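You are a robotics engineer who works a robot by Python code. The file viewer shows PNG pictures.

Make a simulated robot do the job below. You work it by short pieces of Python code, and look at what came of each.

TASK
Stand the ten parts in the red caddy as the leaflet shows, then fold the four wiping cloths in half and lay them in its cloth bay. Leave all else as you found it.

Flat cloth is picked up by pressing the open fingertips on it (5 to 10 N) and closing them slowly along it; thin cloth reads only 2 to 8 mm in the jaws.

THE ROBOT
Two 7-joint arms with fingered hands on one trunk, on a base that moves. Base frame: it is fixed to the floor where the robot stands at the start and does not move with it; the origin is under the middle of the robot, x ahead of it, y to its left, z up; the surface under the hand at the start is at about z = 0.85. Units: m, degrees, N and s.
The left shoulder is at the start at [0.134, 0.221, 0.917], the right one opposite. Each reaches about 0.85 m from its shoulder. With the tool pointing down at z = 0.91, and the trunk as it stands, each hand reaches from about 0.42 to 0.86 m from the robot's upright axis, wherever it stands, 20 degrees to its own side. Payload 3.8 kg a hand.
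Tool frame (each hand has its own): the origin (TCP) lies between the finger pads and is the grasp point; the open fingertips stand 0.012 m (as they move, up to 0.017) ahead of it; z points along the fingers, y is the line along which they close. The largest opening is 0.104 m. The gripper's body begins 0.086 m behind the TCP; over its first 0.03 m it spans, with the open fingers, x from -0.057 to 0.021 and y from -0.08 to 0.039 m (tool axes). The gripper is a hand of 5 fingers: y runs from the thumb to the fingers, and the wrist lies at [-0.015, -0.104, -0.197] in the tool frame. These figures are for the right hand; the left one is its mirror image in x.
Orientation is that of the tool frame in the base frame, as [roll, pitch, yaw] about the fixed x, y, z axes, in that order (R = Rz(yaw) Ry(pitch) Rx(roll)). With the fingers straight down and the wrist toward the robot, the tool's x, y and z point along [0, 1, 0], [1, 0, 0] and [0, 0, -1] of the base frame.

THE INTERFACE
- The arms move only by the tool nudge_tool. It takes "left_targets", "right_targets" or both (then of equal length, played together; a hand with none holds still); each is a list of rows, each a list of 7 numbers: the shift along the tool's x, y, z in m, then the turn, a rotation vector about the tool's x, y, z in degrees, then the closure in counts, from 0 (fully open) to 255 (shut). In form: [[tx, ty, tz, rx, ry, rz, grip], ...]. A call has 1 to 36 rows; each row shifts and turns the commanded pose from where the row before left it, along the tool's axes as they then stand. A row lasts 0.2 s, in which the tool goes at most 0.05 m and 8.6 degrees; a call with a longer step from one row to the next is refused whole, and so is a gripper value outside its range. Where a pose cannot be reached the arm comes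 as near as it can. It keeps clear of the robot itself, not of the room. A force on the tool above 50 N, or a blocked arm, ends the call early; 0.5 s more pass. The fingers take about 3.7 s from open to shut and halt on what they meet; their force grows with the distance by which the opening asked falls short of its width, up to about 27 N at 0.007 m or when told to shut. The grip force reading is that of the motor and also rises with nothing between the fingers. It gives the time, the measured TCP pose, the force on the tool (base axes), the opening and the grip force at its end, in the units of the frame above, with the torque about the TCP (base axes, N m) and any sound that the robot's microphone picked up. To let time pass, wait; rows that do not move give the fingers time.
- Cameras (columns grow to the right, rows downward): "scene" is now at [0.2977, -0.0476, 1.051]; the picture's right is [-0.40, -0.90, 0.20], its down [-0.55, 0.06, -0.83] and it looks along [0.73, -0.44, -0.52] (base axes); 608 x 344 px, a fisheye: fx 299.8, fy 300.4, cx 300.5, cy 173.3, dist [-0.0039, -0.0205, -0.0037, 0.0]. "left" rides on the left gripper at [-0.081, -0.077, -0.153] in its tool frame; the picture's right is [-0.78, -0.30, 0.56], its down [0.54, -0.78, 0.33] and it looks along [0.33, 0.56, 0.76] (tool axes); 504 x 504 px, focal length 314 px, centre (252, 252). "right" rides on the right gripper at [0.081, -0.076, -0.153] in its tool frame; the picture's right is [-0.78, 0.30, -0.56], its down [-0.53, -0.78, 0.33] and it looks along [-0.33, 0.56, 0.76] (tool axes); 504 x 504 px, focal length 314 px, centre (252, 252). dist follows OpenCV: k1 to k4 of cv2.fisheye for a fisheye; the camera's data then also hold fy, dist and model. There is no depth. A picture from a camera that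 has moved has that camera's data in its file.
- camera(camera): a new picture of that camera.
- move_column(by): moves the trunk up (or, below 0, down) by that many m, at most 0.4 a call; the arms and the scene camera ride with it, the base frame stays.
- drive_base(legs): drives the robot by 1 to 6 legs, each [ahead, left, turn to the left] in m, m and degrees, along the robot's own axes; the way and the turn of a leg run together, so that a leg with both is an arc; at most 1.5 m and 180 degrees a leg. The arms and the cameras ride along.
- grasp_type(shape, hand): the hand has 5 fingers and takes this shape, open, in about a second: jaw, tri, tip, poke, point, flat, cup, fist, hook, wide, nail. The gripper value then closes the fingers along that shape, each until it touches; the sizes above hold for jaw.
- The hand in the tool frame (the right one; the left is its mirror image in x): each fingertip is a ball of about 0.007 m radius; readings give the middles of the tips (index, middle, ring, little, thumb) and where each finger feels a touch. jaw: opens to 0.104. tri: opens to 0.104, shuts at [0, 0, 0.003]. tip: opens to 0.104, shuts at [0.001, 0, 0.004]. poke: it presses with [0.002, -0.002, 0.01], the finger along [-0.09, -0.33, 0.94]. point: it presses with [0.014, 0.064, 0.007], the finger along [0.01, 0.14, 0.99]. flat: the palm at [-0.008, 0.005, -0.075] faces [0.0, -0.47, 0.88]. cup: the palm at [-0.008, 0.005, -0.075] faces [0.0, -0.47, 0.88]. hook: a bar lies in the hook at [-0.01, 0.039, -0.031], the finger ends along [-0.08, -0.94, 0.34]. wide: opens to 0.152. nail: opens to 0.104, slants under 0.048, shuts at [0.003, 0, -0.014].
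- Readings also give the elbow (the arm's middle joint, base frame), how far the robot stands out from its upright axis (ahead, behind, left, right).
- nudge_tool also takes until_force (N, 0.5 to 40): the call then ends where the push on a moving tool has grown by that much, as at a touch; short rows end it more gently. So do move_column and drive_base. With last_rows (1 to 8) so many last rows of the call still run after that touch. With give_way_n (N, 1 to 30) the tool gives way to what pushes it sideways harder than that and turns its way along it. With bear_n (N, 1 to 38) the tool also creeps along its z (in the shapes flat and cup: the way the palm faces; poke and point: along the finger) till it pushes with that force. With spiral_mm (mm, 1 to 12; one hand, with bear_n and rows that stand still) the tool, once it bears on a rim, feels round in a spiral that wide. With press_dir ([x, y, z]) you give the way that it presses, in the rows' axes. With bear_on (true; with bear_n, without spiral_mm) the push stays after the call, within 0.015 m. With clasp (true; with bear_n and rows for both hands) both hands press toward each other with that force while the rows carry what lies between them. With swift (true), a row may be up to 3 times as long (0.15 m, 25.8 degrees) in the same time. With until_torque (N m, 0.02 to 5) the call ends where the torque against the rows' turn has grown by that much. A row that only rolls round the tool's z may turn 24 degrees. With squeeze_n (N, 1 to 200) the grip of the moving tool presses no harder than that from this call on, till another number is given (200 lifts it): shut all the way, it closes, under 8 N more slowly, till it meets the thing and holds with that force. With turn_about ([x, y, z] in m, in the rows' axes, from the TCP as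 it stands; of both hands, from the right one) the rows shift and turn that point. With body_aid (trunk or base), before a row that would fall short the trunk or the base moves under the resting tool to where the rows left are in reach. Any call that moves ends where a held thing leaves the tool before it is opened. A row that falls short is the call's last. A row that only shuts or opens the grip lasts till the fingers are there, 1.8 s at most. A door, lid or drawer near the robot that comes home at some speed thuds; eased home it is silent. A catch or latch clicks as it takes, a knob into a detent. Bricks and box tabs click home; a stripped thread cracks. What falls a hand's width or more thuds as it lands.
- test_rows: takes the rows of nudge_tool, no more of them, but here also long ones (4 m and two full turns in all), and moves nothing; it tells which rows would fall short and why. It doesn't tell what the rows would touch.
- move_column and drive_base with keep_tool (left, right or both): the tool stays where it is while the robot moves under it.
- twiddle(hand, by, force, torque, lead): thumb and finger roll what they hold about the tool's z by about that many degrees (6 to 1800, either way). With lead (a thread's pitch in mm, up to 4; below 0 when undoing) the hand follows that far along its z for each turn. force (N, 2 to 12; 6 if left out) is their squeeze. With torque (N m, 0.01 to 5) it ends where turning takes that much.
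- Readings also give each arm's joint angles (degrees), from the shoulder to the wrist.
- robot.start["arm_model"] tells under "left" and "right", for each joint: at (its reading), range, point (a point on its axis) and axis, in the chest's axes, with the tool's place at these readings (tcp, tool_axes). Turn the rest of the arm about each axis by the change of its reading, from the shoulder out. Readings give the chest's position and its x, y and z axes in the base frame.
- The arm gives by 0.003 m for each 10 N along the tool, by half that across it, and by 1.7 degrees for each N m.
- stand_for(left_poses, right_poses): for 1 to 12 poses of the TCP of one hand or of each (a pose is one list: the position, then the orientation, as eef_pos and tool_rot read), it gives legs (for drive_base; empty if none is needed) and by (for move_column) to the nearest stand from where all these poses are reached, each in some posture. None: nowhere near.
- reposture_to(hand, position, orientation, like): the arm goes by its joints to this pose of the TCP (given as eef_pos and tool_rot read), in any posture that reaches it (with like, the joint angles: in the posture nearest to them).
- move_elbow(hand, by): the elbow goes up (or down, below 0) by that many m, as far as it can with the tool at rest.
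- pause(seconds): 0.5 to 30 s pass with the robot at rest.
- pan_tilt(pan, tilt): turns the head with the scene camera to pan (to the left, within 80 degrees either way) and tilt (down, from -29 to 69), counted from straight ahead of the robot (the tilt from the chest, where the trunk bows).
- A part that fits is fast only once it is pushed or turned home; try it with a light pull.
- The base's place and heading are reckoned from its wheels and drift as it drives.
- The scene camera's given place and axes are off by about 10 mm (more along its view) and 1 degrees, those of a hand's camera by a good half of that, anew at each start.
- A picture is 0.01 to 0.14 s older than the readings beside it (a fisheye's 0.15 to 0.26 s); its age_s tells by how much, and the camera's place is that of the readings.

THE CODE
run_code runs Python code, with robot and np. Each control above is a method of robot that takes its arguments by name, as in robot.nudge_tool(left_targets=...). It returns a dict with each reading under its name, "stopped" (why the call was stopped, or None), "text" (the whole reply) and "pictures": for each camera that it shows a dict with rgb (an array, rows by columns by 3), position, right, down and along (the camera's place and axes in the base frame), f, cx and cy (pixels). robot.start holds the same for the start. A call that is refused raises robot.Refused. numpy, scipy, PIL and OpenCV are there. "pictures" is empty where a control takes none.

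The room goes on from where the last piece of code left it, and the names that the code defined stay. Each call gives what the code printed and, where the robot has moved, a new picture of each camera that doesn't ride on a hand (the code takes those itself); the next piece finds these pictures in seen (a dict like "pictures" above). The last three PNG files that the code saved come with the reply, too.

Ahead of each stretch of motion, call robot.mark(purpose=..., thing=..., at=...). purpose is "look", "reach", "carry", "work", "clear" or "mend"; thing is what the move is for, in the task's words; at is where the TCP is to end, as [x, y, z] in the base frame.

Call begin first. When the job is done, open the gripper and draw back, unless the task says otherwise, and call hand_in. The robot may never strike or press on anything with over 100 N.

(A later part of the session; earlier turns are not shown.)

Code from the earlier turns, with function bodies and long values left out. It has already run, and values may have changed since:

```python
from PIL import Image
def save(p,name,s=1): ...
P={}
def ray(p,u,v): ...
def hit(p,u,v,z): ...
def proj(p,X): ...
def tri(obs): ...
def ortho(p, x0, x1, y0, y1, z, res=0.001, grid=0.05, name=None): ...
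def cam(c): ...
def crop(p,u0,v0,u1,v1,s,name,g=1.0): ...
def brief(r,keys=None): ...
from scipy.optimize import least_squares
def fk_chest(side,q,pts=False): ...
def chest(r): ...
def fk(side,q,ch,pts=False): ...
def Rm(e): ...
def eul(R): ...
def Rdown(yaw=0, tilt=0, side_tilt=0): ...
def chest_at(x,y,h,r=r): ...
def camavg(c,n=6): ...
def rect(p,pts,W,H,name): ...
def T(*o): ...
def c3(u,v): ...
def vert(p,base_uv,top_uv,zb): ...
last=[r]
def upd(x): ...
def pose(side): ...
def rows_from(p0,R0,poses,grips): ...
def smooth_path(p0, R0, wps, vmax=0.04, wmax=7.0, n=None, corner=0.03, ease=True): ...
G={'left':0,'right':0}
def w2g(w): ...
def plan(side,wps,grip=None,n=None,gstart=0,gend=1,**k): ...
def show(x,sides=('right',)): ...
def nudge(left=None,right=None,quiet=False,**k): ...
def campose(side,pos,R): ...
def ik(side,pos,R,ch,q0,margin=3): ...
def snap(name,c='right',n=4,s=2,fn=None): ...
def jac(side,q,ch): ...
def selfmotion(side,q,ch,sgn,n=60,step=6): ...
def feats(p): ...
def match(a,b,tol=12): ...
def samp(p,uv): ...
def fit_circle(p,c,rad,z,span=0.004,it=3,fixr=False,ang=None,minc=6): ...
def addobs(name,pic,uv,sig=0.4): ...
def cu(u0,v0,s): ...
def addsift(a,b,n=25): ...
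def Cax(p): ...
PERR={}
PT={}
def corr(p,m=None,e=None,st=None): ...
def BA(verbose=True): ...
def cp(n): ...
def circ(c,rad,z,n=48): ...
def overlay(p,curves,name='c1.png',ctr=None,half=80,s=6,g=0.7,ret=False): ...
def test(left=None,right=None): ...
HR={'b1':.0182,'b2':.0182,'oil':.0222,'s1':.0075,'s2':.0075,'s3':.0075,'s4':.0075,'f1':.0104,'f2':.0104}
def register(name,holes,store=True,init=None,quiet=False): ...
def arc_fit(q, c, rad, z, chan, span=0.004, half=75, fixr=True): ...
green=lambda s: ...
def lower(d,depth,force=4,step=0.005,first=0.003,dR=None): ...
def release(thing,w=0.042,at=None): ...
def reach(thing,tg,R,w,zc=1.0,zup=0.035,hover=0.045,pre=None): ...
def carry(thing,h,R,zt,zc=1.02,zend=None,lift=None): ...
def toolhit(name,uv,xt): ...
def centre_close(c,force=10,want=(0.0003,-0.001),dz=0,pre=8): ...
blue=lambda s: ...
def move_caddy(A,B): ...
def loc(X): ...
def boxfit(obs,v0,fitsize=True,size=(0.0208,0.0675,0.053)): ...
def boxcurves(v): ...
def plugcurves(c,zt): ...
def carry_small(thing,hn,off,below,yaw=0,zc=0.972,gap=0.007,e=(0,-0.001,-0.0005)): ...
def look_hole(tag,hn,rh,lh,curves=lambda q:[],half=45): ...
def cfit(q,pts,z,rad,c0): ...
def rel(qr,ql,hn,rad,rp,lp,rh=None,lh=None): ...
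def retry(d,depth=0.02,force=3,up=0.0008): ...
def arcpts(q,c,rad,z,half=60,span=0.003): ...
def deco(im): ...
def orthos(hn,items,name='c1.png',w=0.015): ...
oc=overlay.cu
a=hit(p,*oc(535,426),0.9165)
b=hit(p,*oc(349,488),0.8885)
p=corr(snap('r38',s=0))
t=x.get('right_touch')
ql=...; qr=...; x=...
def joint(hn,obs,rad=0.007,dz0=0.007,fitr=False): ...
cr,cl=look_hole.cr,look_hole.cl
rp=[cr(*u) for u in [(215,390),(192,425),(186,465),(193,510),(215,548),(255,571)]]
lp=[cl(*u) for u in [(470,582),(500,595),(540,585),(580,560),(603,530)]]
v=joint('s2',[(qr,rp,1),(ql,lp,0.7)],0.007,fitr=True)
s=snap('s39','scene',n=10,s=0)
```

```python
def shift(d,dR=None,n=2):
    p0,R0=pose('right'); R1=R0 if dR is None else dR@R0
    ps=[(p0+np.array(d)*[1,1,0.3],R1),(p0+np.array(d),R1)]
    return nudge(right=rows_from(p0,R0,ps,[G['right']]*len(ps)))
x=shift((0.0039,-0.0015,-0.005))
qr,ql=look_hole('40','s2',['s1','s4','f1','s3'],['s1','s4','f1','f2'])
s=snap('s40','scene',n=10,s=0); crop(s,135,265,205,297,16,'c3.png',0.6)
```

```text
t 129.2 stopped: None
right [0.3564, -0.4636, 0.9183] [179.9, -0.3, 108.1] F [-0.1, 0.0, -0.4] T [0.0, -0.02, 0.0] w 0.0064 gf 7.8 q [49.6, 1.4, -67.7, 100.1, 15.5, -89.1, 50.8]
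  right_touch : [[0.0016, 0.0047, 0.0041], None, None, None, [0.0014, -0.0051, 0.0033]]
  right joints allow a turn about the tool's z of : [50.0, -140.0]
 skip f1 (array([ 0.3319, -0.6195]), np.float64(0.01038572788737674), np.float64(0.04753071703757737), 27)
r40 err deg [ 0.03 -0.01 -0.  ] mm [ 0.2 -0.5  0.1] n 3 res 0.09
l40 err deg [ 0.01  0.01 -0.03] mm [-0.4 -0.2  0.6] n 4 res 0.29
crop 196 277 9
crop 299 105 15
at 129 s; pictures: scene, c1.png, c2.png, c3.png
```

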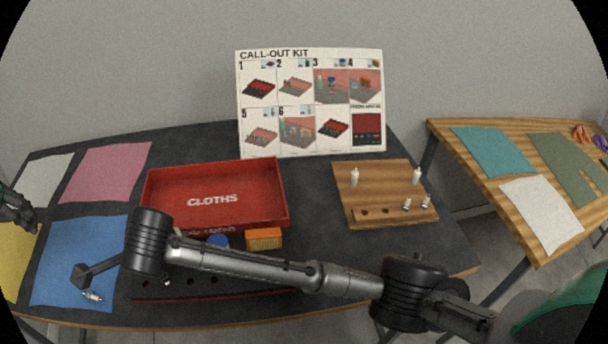

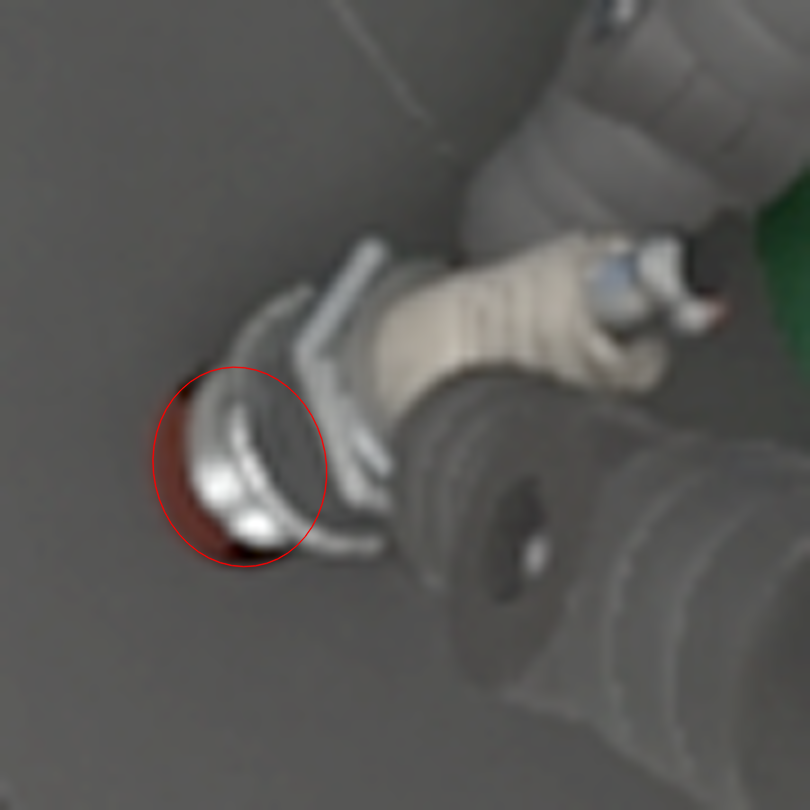

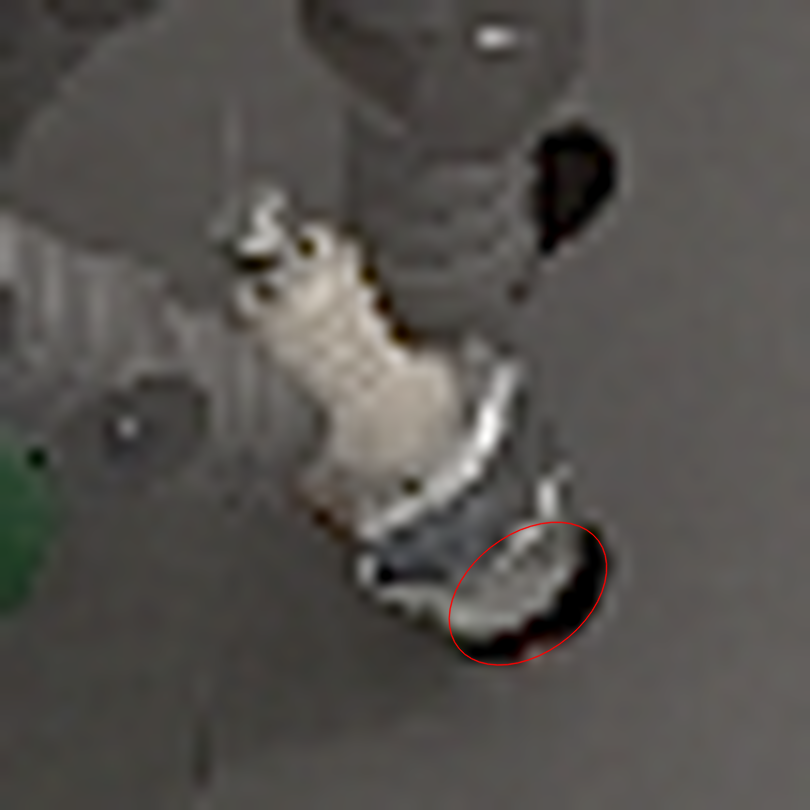

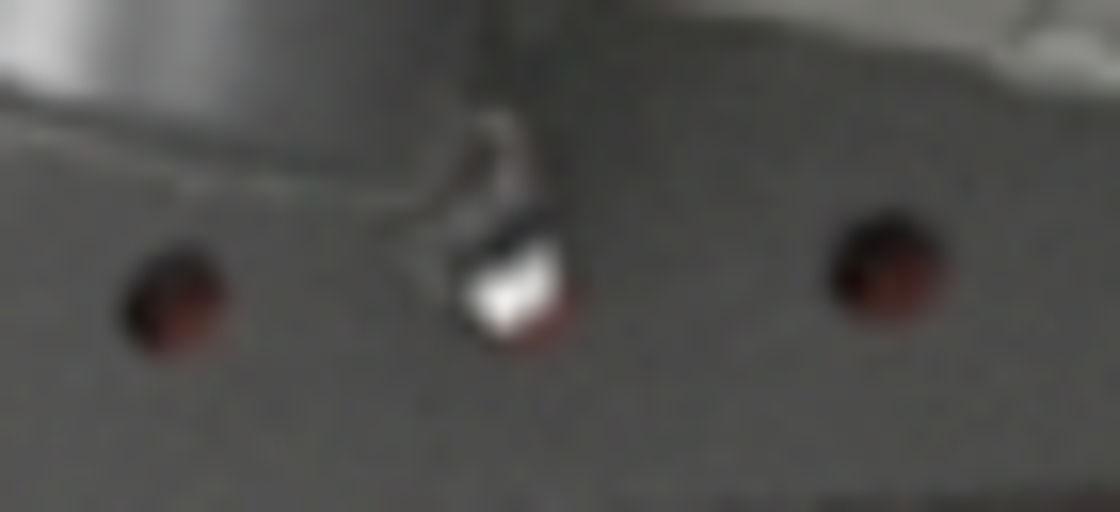

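```python
cr,cl=look_hole.cr,look_hole.cl; PERR['l40']=PERR['l39']; ql=cp('l40')
rp=[cr(*u) for u in [(215,366),(193,400),(187,440),(195,487),(217,522),(257,546)]]; lp=[cl(*u) for u in [(455,634),(487,638),(525,624),(560,595),(580,560)]]
v=joint('s2',[(qr,rp,1),(ql,lp,0.7)],0.007); v2=joint('s2',[(qr,rp,1),(ql,lp,0.7)],0.007,fitr=True)
def lower2(d,depth=0.02,force=3,step=0.003):
    p0,R0=pose('right'); zs=np.arange(0.001,depth,step)
    ps=[(p0+[d[0],d[1],0],R0)]+[(p0+[d[0],d[1],-z],R0) for z in zs]
    return nudge(right=rows_from(p0,R0,ps,[G['right']]*len(ps)),until_force=force)
if np.abs(v[:2]).max()<0.0015:
    robot.mark(purpose='work',thing='spark plug 2',at=[0.356,-0.464,0.905])
    x=lower2(-v[:2])
    qr,ql=look_hole('41','s2',['s1','s4','s3'],['s1','s4','f1','f2'])
```

```text
offset x,y,dz,r (mm) [0.58 0.37 4.06 7.  ] res 0.34
offset x,y,dz,r (mm) [0.7  0.25 4.27 7.24] res 0.24
t 130.8 stopped: stopped in row 6 (right hand): the force on the tool changed by as much as was asked; the commanded pose now lies on the row's line, as far along as the tool got
right [0.3563, -0.4643, 0.9128] [179.9, -0.3, 108.1] F [-0.1, -0.3, -0.9] T [0.04, 0.0, 0.01] w 0.0053 gf 8.3 q [49.1, 1.7, -68.0, 100.0, 15.1, -88.4, 50.8]
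  right_touch : [[0.001, 0.0034, 0.0043], None, None, None, [0.0009, -0.0046, 0.004]]
  right joints allow a turn about the tool's z of : [50.0, -140.0]
  stopped in row 6 (right hand) : the force on the tool changed by as much as was asked; the commanded pose now lies on the row's line, as far along as the tool got
r41 err deg [ 0.04 -0.01 -0.02] mm [ 0.1 -0.7  0.3] n 3 res 0.05
l41 err deg [-0.    0.01 -0.04] mm [-0.3 -0.2  0.5] n 4 res 0.13
crop 200 273 9
crop 299 105 15
at 131 s; pictures: scene, c1.png, c2.png
```

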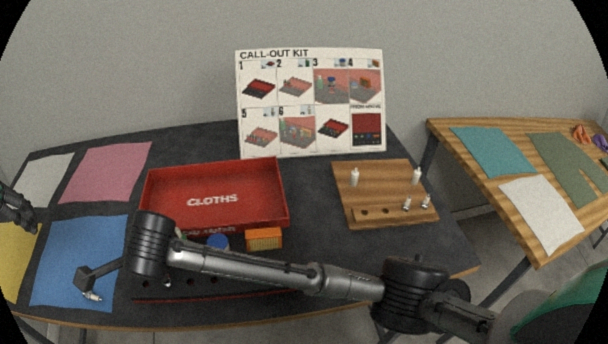

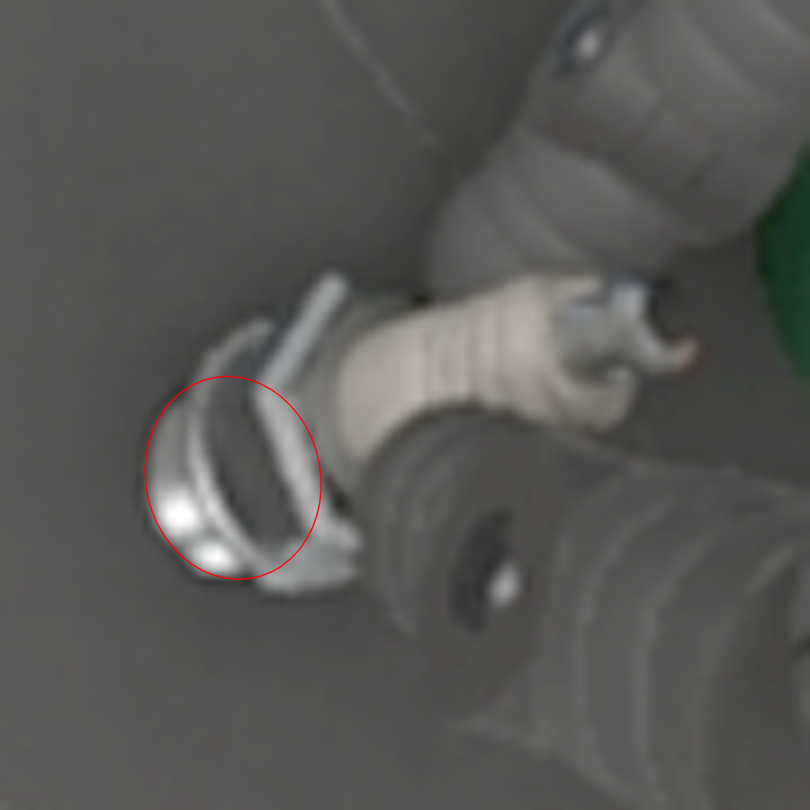

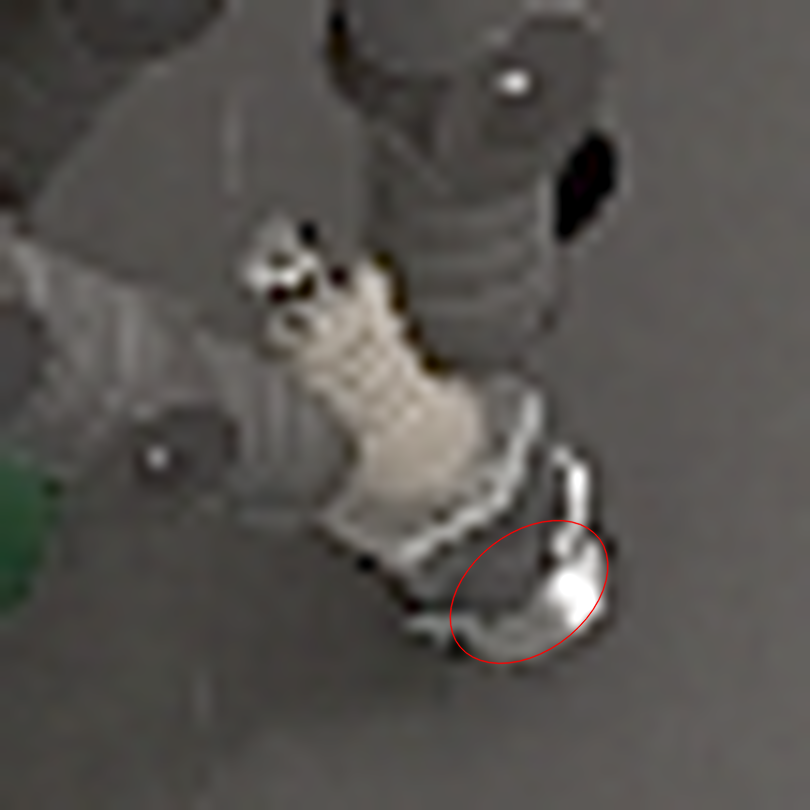

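```python
cr,cl=look_hole.cr,look_hole.cl; h=PT['s2']
def pc(c,ax=(0,0,1)):
    ax=np.array(ax,float); ax/=np.linalg.norm(ax); u=np.cross(ax,[1,0,0]); u/=np.linalg.norm(u); w=np.cross(ax,u); A=np.linspace(0,2*np.pi,40)
    return [c+ax*z+r*(np.outer(np.cos(A),u)+np.outer(np.sin(A),w)) for z,r in [(0,0.007),(0.009,0.0092),(0.0235,0.0061),(0.0435,0.0053),(0.0535,0.0028)]]
ims=[]
for n,c in [('r40',h+[0.0006,0.0003,0.0042]),('r41',h+[0,0,-0.0013])]:
    q=cp(n); ims.append(overlay(q,[circ(h,0.0076,h[2])]+pc(c),ctr=proj(q,h+[0,0,0.025]),half=40,s=8,g=0.55,ret=True))
ims2=[]
for n,c in [('l40',h+[0.0006,0.0003,0.0042]),('l41',h+[0,0,-0.0013])]:
    q=cp(n); ims2.append(overlay(q,[circ(h,0.0076,h[2])]+pc(c),ctr=proj(q,h+[0,0,0.025]),half=20,s=16,g=0.55,ret=True))
Image.fromarray(np.vstack([np.hstack(ims),np.hstack(ims2)])).save('c1.png')
```

```text
crop 201 282 8
crop 205 278 8
crop 306 112 16
crop 306 112 16
at 131 s; pictures: c1.png
```

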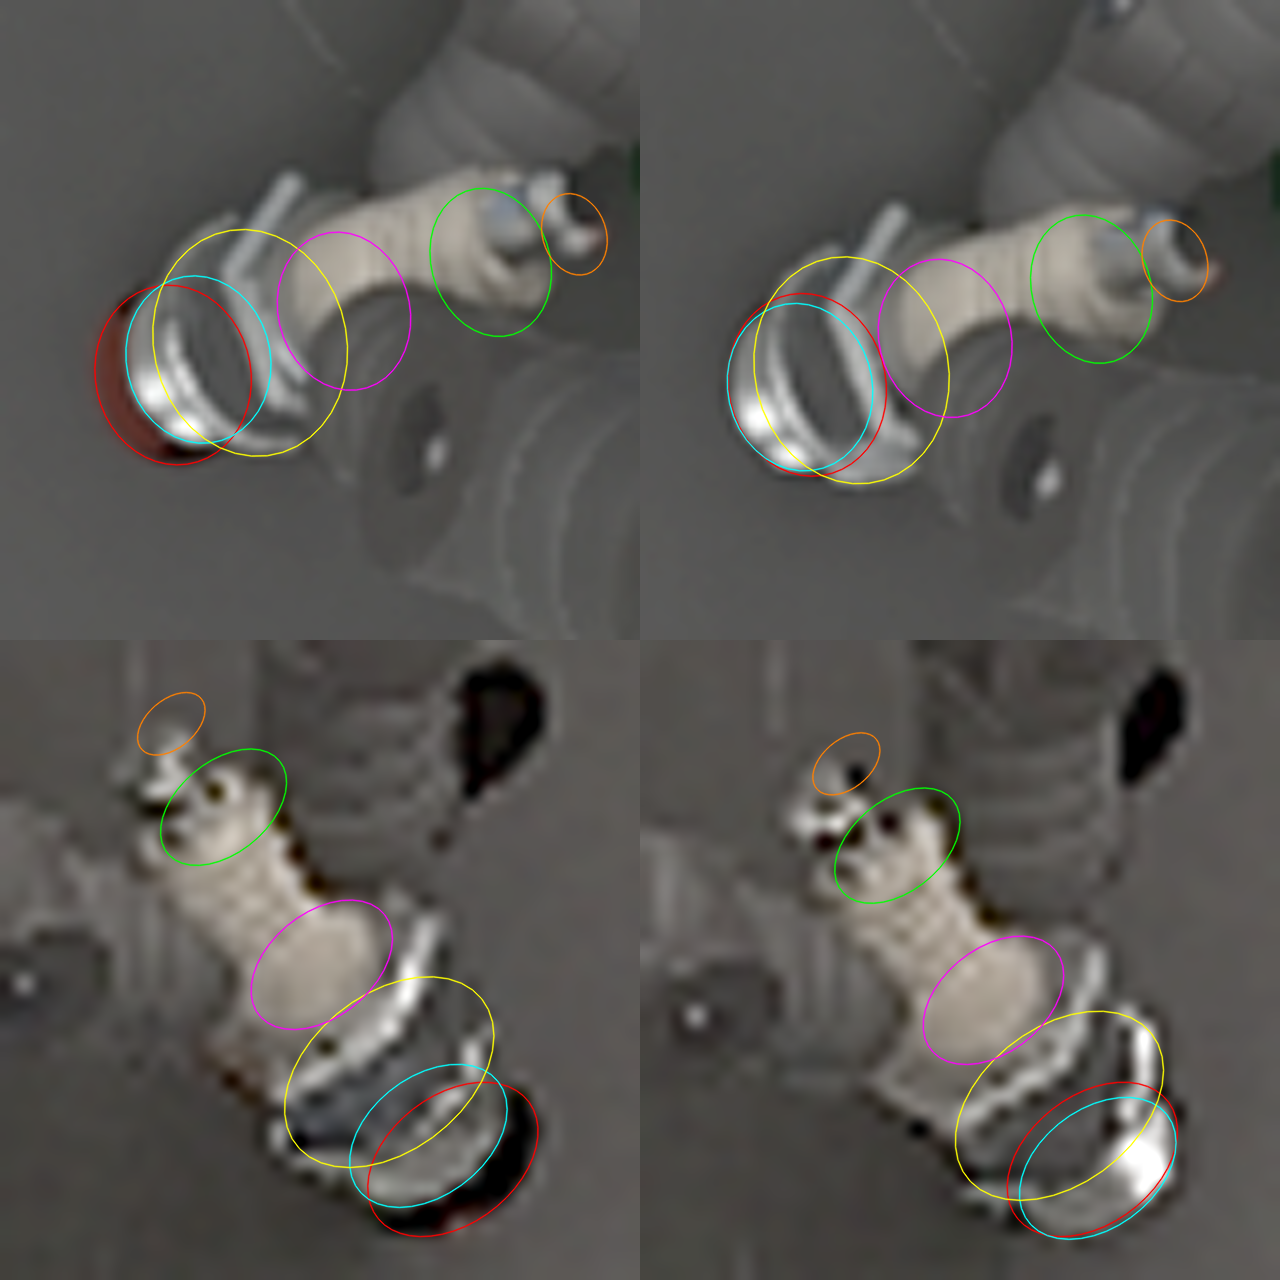

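```python
p0,R0=pose('right'); d=np.array([-0.0017,-0.0012,0])
ps=[(p0+d*k,R0) for k in (0.25,0.5,0.75,1,1,1,1,1)]
x=nudge(right=rows_from(p0,R0,ps,[255]*len(ps)),bear_n=3)
qr,ql=look_hole('42','s2',['s1','s4','s3'],['s1','s4','f1','f2'])
```

```text
t 132.5 stopped: None
right [0.3544, -0.4652, 0.9113] [179.8, -0.3, 108.1] F [0.5, 0.0, 2.8] T [0.04, -0.01, 0.0] w 0.0053 gf 7.7 q [48.7, 2.1, -68.2, 100.5, 14.8, -88.4, 51.0]
  left_mean force : [-0.12, -0.48, 0.04]
  right_mean force : [0.42, 0.13, 2.51]
  right_touch : [[0.0006, 0.0043, 0.0045], None, None, None, [0.002, -0.0052, 0.003]]
  right joints allow a turn about the tool's z of : [50.0, -140.0]
r42 err deg [ 0.07 -0.01 -0.03] mm [ 0.  -0.5  0.2] n 3 res 0.09
 skip s4 (array([ 0.3404, -0.5534]), np.float64(0.007221401846077192), np.float64(0.6336842424344404), 55)
l42 err deg [-0.02  0.01 -0.05] mm [-0.2 -0.2  0.3] n 3 res 0.02
crop 202 270 9
crop 299 105 15
at 133 s; pictures: scene, c1.png, c2.png
```

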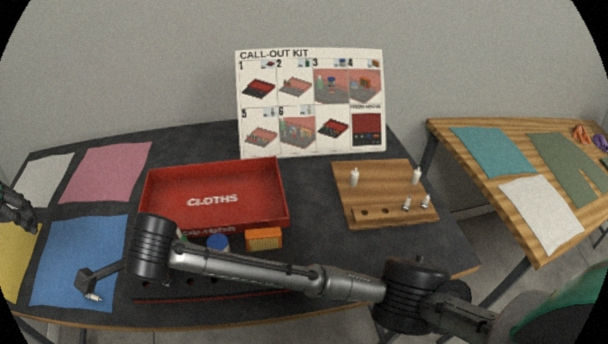

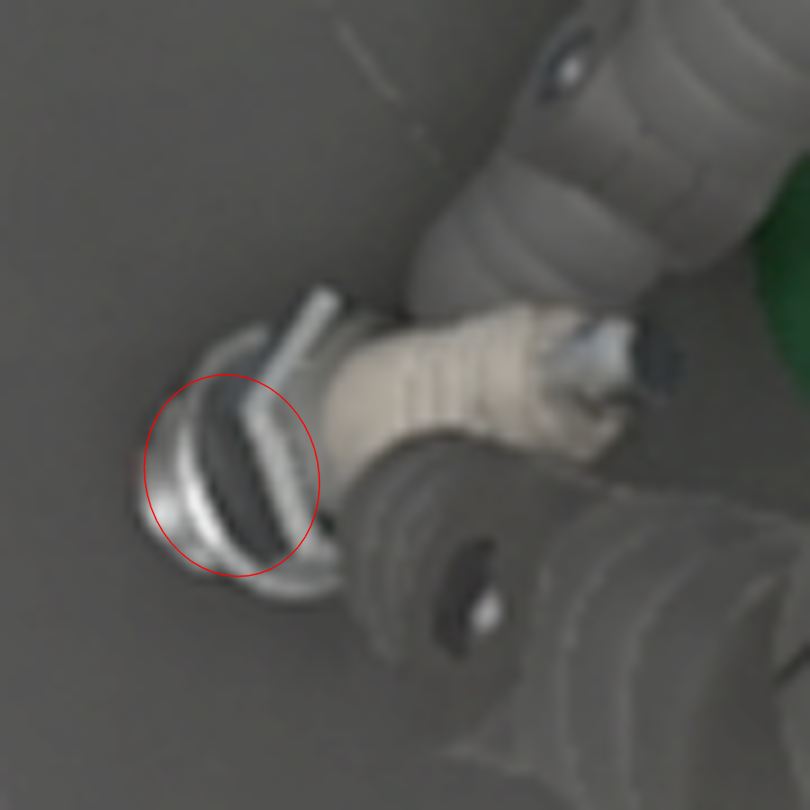

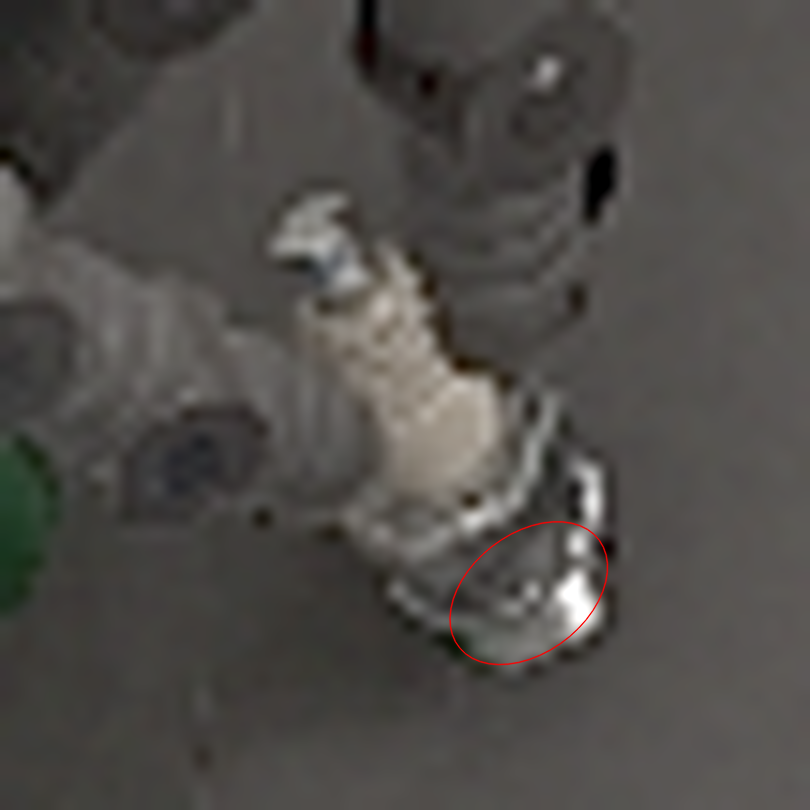

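```python
def pc(c,ax=(0,0,1)):
    ax=np.array(ax,float); ax/=np.linalg.norm(ax); u=np.cross(ax,[1,0,0]); u/=np.linalg.norm(u); w=np.cross(ax,u); A=np.linspace(0,2*np.pi,40)
    return [c+ax*z+r*(np.outer(np.cos(A),u)+np.outer(np.sin(A),w)) for z,r in [(0,0.007),(0.0105,0.0090),(0.0245,0.0061),(0.0435,0.0053),(0.0535,0.0028)]]
def panel(items,name='c1.png'):
    top=[];bot=[]
    for tag,hn,c,ax in items:
        h=PT[hn]; cs=[circ(h,HR[hn],h[2])]+pc(h+np.array(c)/1000,ax)
        q=cp('r'+tag); top.append(overlay(q,cs,ctr=proj(q,h+[0,0,0.025]),half=40,s=8,g=0.55,ret=True))
        q=cp('l'+tag); bot.append(overlay(q,cs,ctr=proj(q,h+[0,0,0.025]),half=20,s=16,g=0.55,ret=True))
    Image.fromarray(np.vstack([np.hstack(top),np.hstack(bot)])).save(name)
panel([('34','s1',(-0.75,1.15,2.3),(0.04,0,1)),('42','s2',(0,0,-1.3),(0,0,1))])
s=snap('s42','scene',n=10,s=0); crop(s,135,265,205,297,16,'c3.png',0.6)
```

```text
crop 201 278 8
crop 305 142 16
crop 207 275 8
crop 306 112 16
at 133 s; pictures: c1.png, c3.png
```

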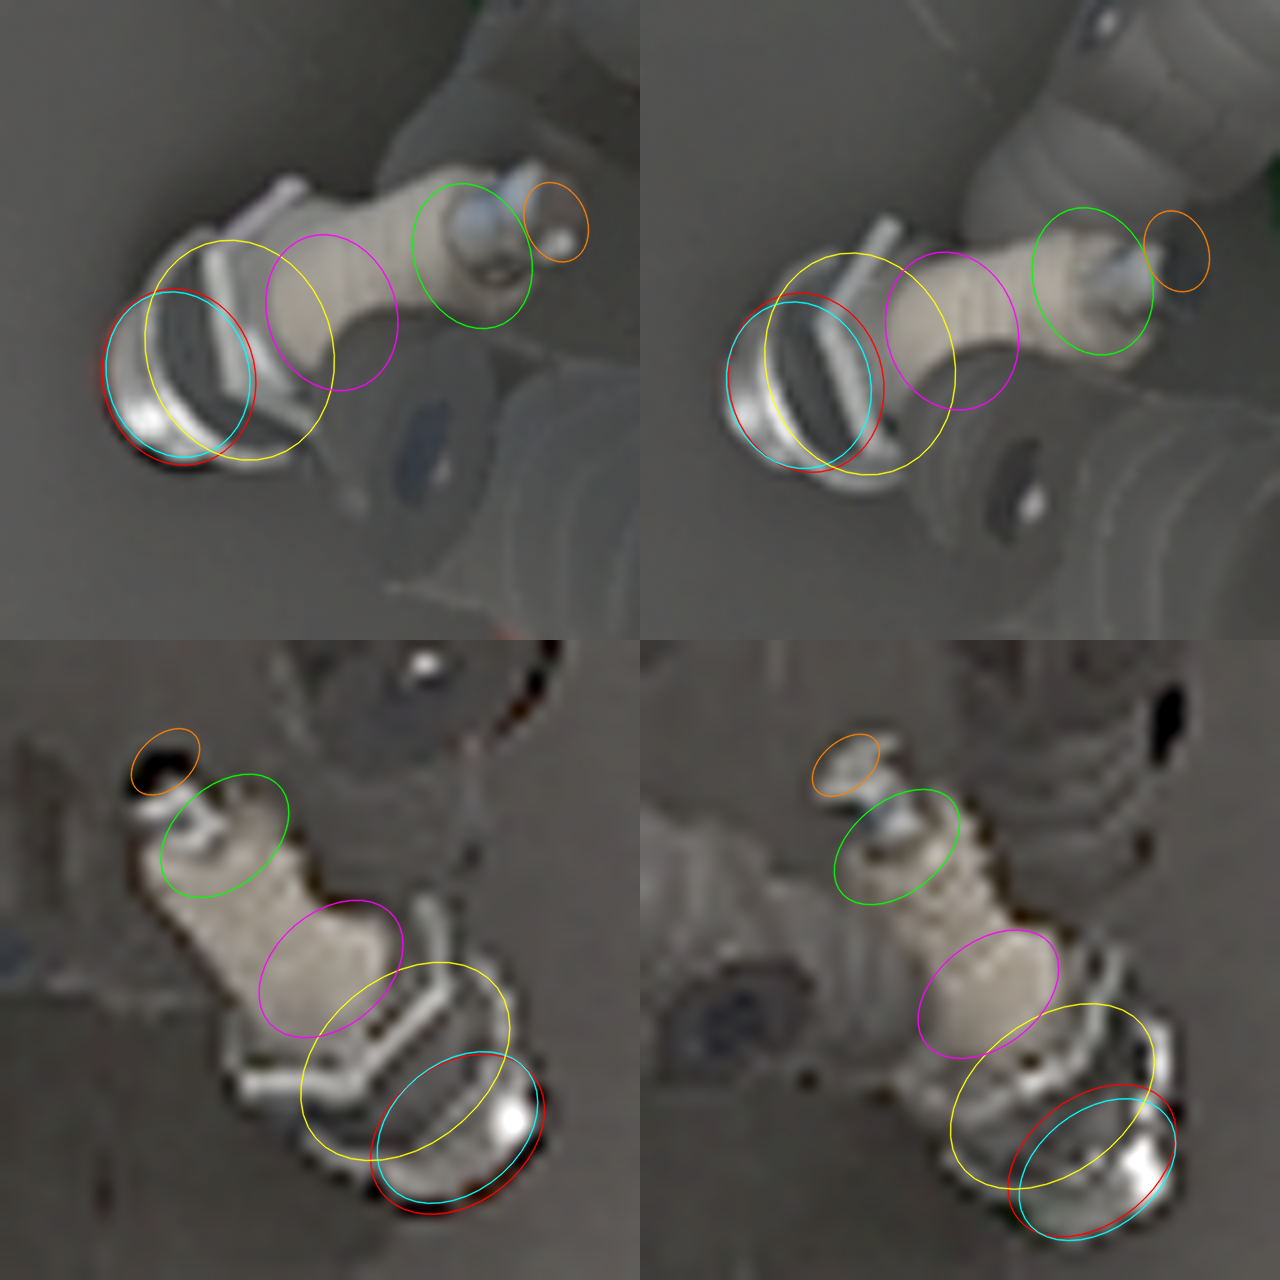

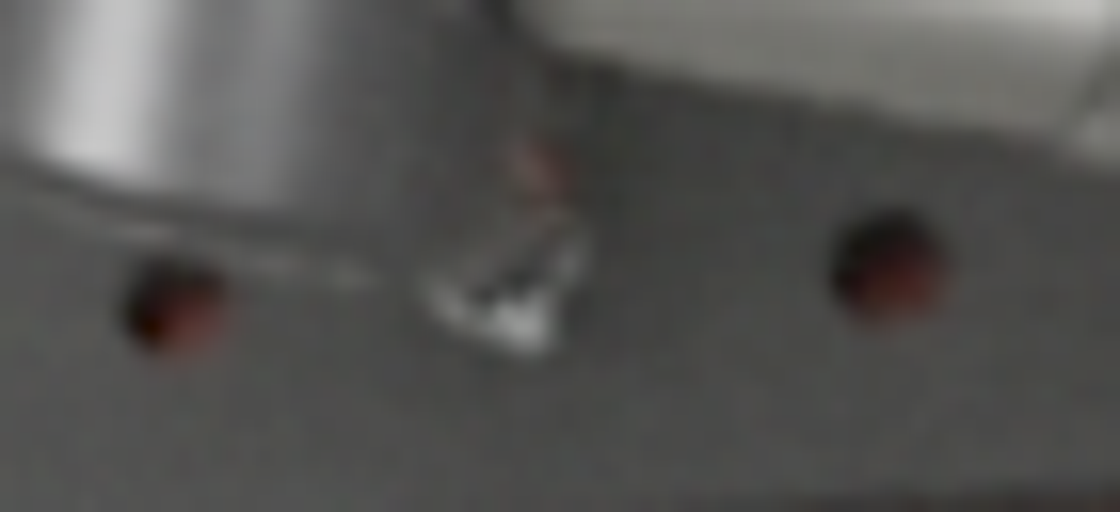

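```python
def retry2(d,up,depth=0.018,force=3):
    p0,R0=pose('right'); zs=np.arange(0.001,depth,0.003)
    ps=[(p0+[0,0,up],R0),(p0+[d[0],d[1],up],R0),(p0+[d[0],d[1],up],R0)]+[(p0+[d[0],d[1],up-z],R0) for z in zs]
    return nudge(right=rows_from(p0,R0,ps,[G['right']]*len(ps)),until_force=force)
x=retry2((0.0010,-0.0003),0.0018,force=4)
qr,ql=look_hole('43','s2',['s1','s4','s3'],['s1','f1','f2'])
```

```text
t 134.8 stopped: stopped in row 9 (right hand): the force on the tool changed by as much as was asked; the commanded pose now lies on the row's line, as far along as the tool got
right [0.3552, -0.4654, 0.9046] [179.8, -0.3, 108.2] F [-0.2, 1.4, 0.8] T [0.03, -0.02, 0.0] w 0.0053 gf 7.9 q [48.2, 2.2, -68.4, 100.0, 14.4, -87.4, 50.9]
  right_touch : [[0.0017, 0.0044, 0.004], None, None, None, [0.0007, -0.0047, 0.0033]]
  right joints allow a turn about the tool's z of : [50.0, -140.0]
  stopped in row 9 (right hand) : the force on the tool changed by as much as was asked; the commanded pose now lies on the row's line, as far along as the tool got
r43 err deg [ 0.1  -0.02  0.02] mm [ 0.1 -0.3  0.1] n 3 res 0.28
l43 err deg [-0.03 -0.   -0.05] mm [0.2 0.1 0.1] n 3 res 0.16
crop 207 269 9
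crop 299 105 15
at 135 s; pictures: scene, c1.png, c2.png
```

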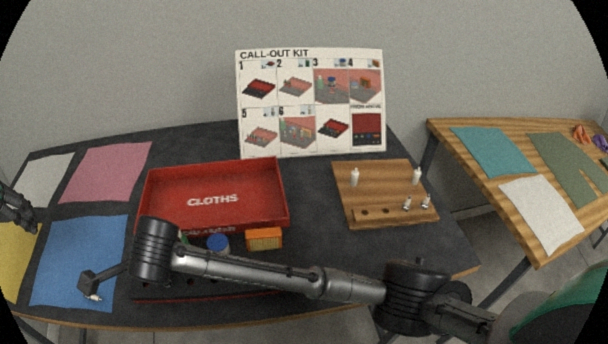

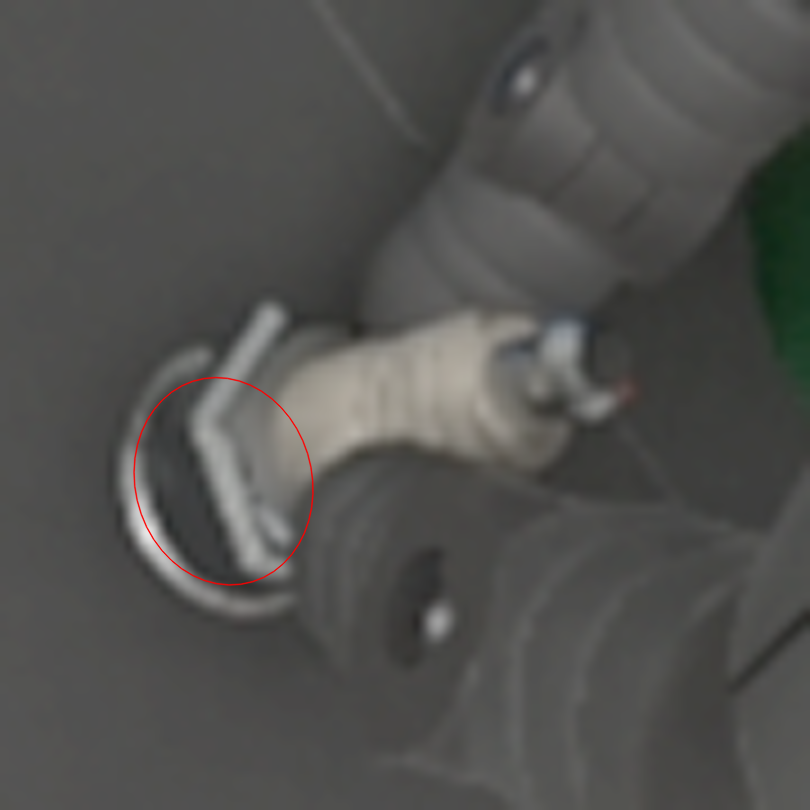

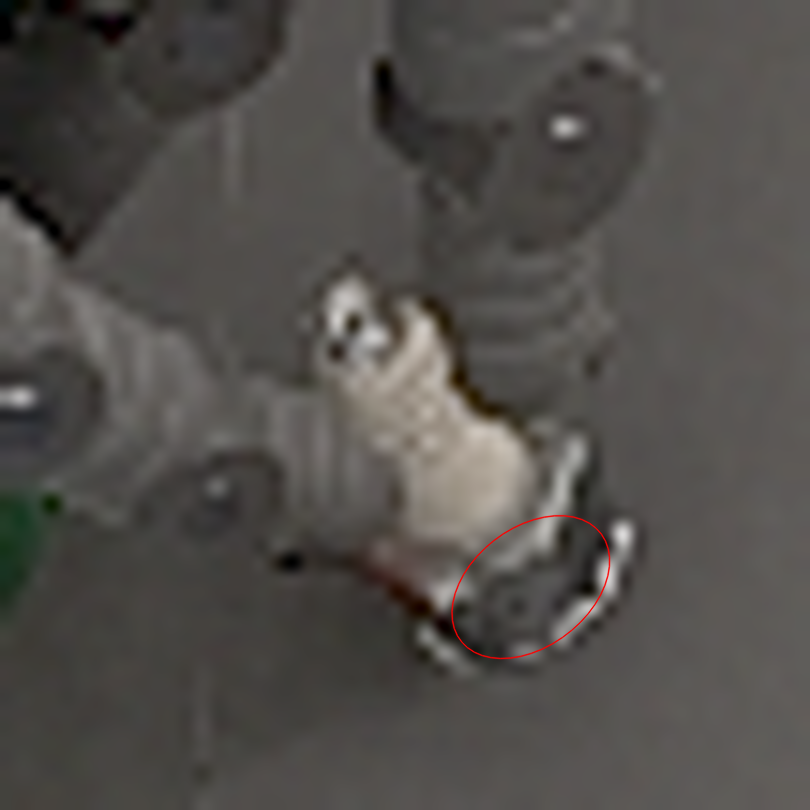

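```python
x=release('spark plug 2',0.022); print(x['right_gripper_width'],x['right_ft_force'],x.get('right_touch'))
tg=PT['p3']+[0.0,-0.001,0]; tg[2]=0.9013
x=reach('spark plug 3',tg,Rdown(5),0.026,zc=0.972,zup=0.05,hover=0.04); print(x['right_fingertips'],x['right_elbow'])
p=corr(snap('r44',s=0)); overlay(p,plugcurves(p['tcp'],0.9165),half=60,s=7)
snap('l44','left',s=0); PERR['l44']=PERR['l24'] if 'l24' in PERR else PERR['l23']; crop(P['l44'],240,20,380,200,5,'c2.png',0.6)
```

```text
0.021 [0.1, 0.0, 0.0] None
rows 22
TEST: every row is in reach
t 141.3 stopped: None
right [0.3892, -0.9954, 0.9032] [-179.6, 0.3, 95.0] F [-0.1, -0.2, 0.1] T [0.02, 0.0, 0.0] w 0.0241 gf 0.1 q [20.8, 73.2, -24.8, 106.1, 63.2, -51.5, 14.8]
  right joints allow a turn about the tool's z of : [160.0, -170.0]
[[-0.0002, 0.0196, 0.0042], [-0.0089, -0.0034, -0.0472], [-0.0251, -0.0074, -0.0552], [-0.0355, -0.0076, -0.0624], [0.0006, -0.0209, 0.0031]] [-0.034, -1.084, 1.1268]
crop 199 254 7
at 141 s; pictures: scene, c1.png, c2.png
```

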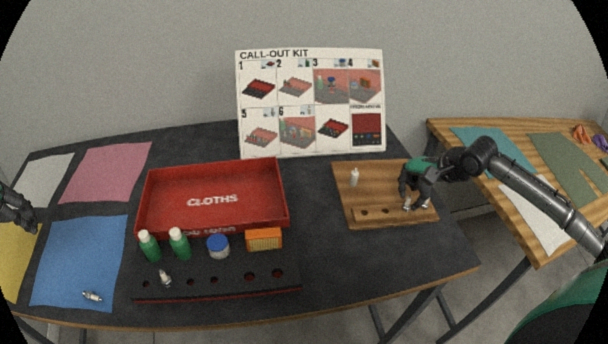

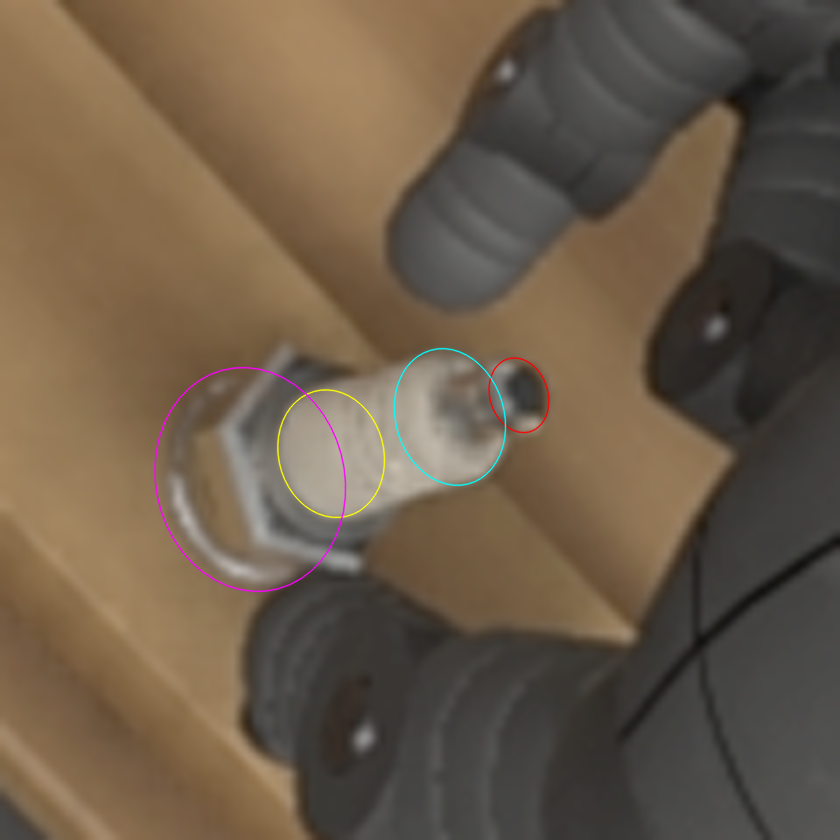

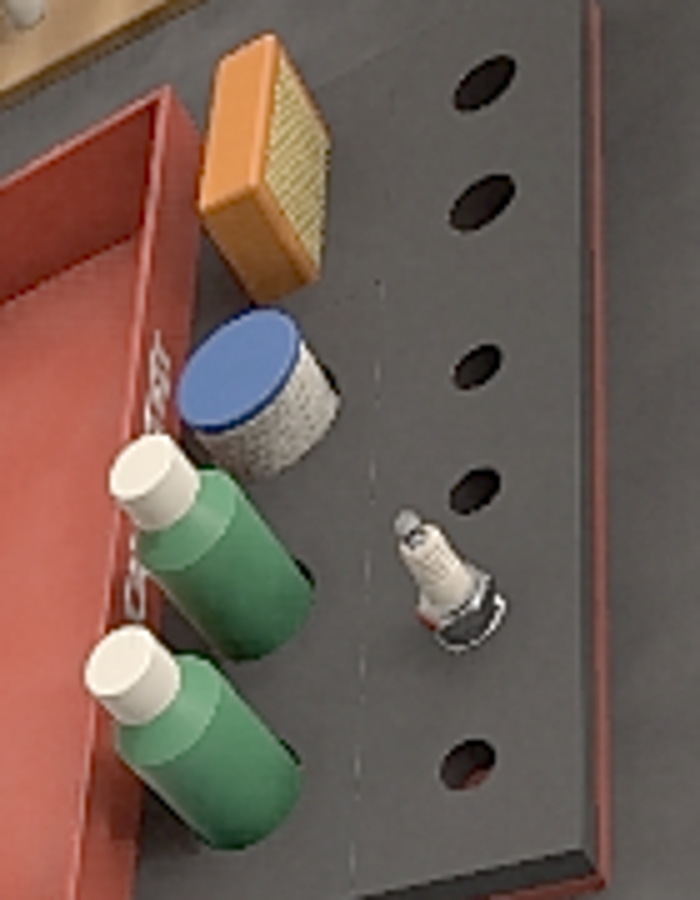

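```python
def pick_plug(top_uv,base_uv,z=0.9013):
    oc=overlay.cu; a=hit(p,*oc(*top_uv),0.9165); b=hit(p,*oc(*base_uv),0.8885); print(a,b)
    x=centre_close((a+b)/2,8,want=(0.0006,0.0003),pre=6,dz=z-last[0]['right_eef_pos'][2]); t=x.get('right_touch')
    return x,bool(t and t[0] and t[4] and x['right_gripper_width']>0.003)
x,ok=pick_plug((522,397),(331,456)); zp=x['right_eef_pos'][2]
if ok:
    x=carry_small('spark plug 3','s3',(0,0),zp+0.0115-PT['s3'][2],yaw=18,gap=0.0065,e=(-0.0022,0.0005,0))
    look_hole.er=PERR['r40']; look_hole.el=PERR['l39']
    qr,ql=look_hole('45','s3',['s1','s4','f1','f2'],['s1','f1','f2'])
    s=snap('s45','scene',n=10,s=0); crop(s,155,262,225,294,16,'c3.png',0.6)
```

```text
[ 0.3892 -0.9958  0.9165] [ 0.3889 -0.9955  0.8885]
shift [-0.0008 -0.0005  0.0019]
t 143.2 stopped: None
right [0.3894, -0.9963, 0.9014] [-179.7, 0.4, 95.0] F [0.3, -0.2, 0.1] T [0.03, -0.02, 0.01] w 0.0028 gf 8.1 q [20.6, 73.2, -24.9, 105.9, 63.2, -51.2, 14.6]
  left_mean force : [-0.08, -0.18, 0.01]
  right_mean force : [0.39, -0.11, 0.11]
  right_touch : [[0.0008, 0.003, 0.0041], None, None, None, [-0.0004, -0.006, 0.0034]]
  right joints allow a turn about the tool's z of : [160.0, -170.0]
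at 143 s; pictures: scene
```

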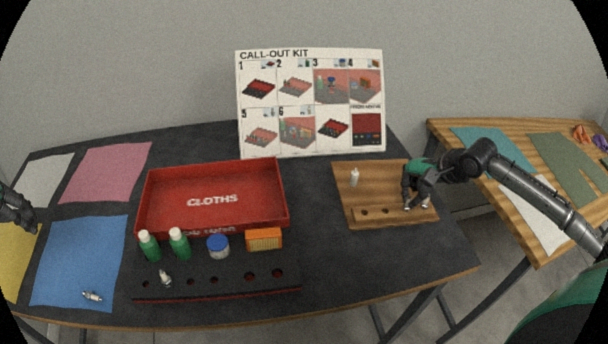

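```python
x=carry_small('spark plug 3','s3',(0,0),zp+0.0115-PT['s3'][2],yaw=18,gap=0.0065,e=(-0.0022,0.0005,0))
look_hole.er=PERR['r40']; look_hole.el=PERR['l39']
qr,ql=look_hole('45','s3',['s1','s4','f1','f2'],['s1','f1','f2'])
s=snap('s45','scene',n=10,s=0); crop(s,155,262,225,294,16,'c3.png',0.6)
```

```text
rows 20
TEST: every row is in reach
t 147.5 stopped: None
right [0.3488, -0.5088, 0.9207] [179.7, -0.1, 108.1] F [0.1, 0.0, -0.4] T [0.0, 0.0, 0.0] w 0.0017 gf 8.1 q [49.6, 10.3, -67.4, 109.2, 18.5, -89.7, 51.4]
  right_touch : [[0.0006, 0.003, 0.0058], None, None, None, [0.0004, -0.0054, 0.0042]]
  right joints allow a turn about the tool's z of : [40.0, -180.0]
 skip f2 (array([ 0.3243, -0.6706]), np.float64(0.010697683502969511), np.float64(0.08283349379051633), 23)
r45 err deg [ 0.07 -0.01  0.04] mm [-0.2 -0.4  0.6] n 3 res 0.07
l45 err deg [-0.01  0.   -0.09] mm [-0.1 -0.2  0.4] n 3 res 0.05
crop 195 275 9
crop 300 78 15
at 148 s; pictures: scene, c1.png, c2.png, c3.png
```

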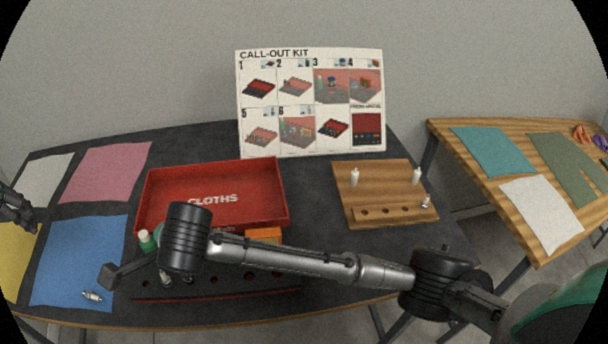

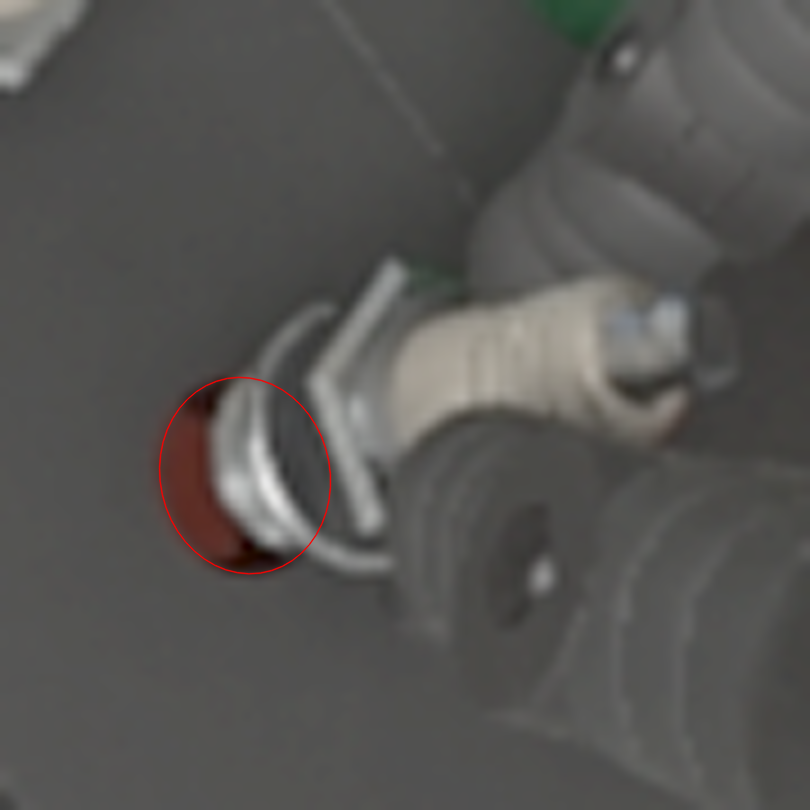

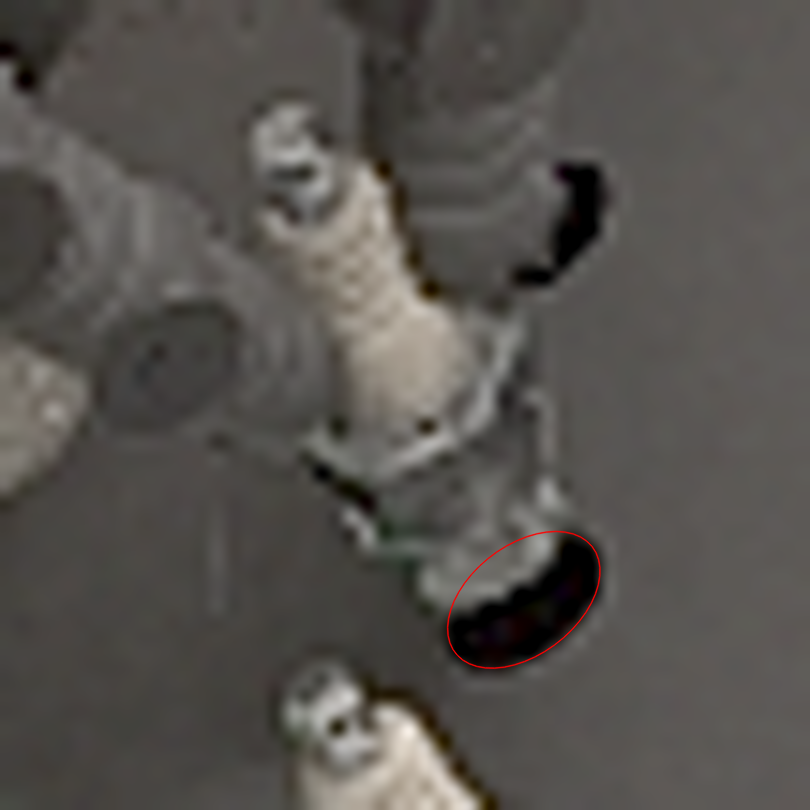

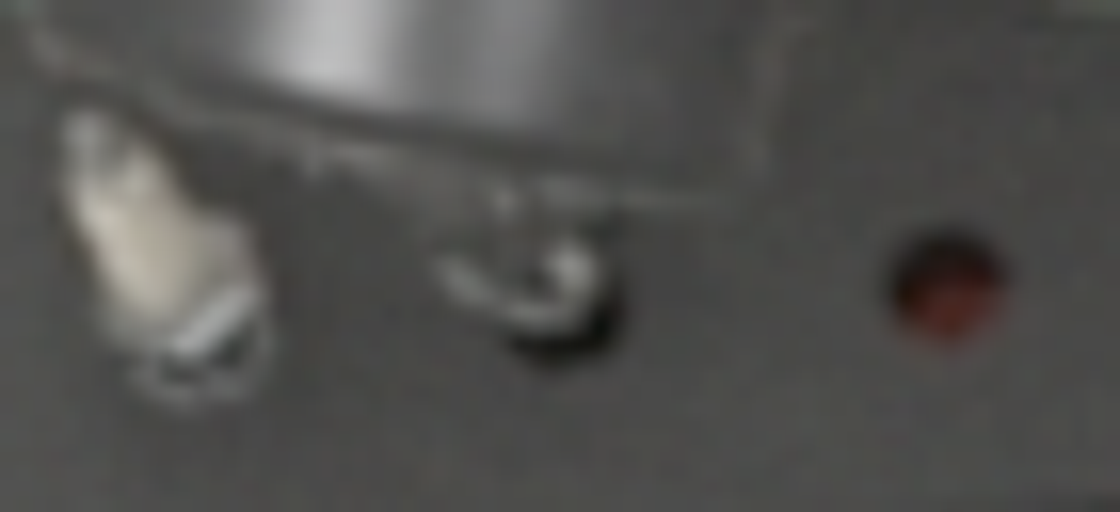

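```python
cr,cl=look_hole.cr,look_hole.cl
rp=[cr(*u) for u in [(238,372),(216,405),(211,450),(220,495),(243,530),(280,552)]]; lp=[cl(*u) for u in [(428,595),(455,610),(495,596),(535,570),(557,540)]]
v=joint('s3',[(qr,rp,1),(ql,lp,0.7)],0.007)
h=PT['s3']
for dz in (0.007,0.0078,0.0086): print(dz,((cfit(qr,rp,h[2]+dz,0.007,h)[0]-h[:2])*1000).round(2),((cfit(ql,lp,h[2]+dz,0.007,h)[0]-h[:2])*1000).round(2))
```

```text
offset x,y,dz,r (mm) [-0.48  0.78  8.92  7.  ] res 0.42
0.007 [0.28 0.28] [ 0.48 -1.3 ]
0.0078 [-0.1  0.5] [ 0.26 -0.46]
0.0086 [-0.48  0.71] [0.05 0.38]
at 148 s; pictures: none, as the robot has not moved
```

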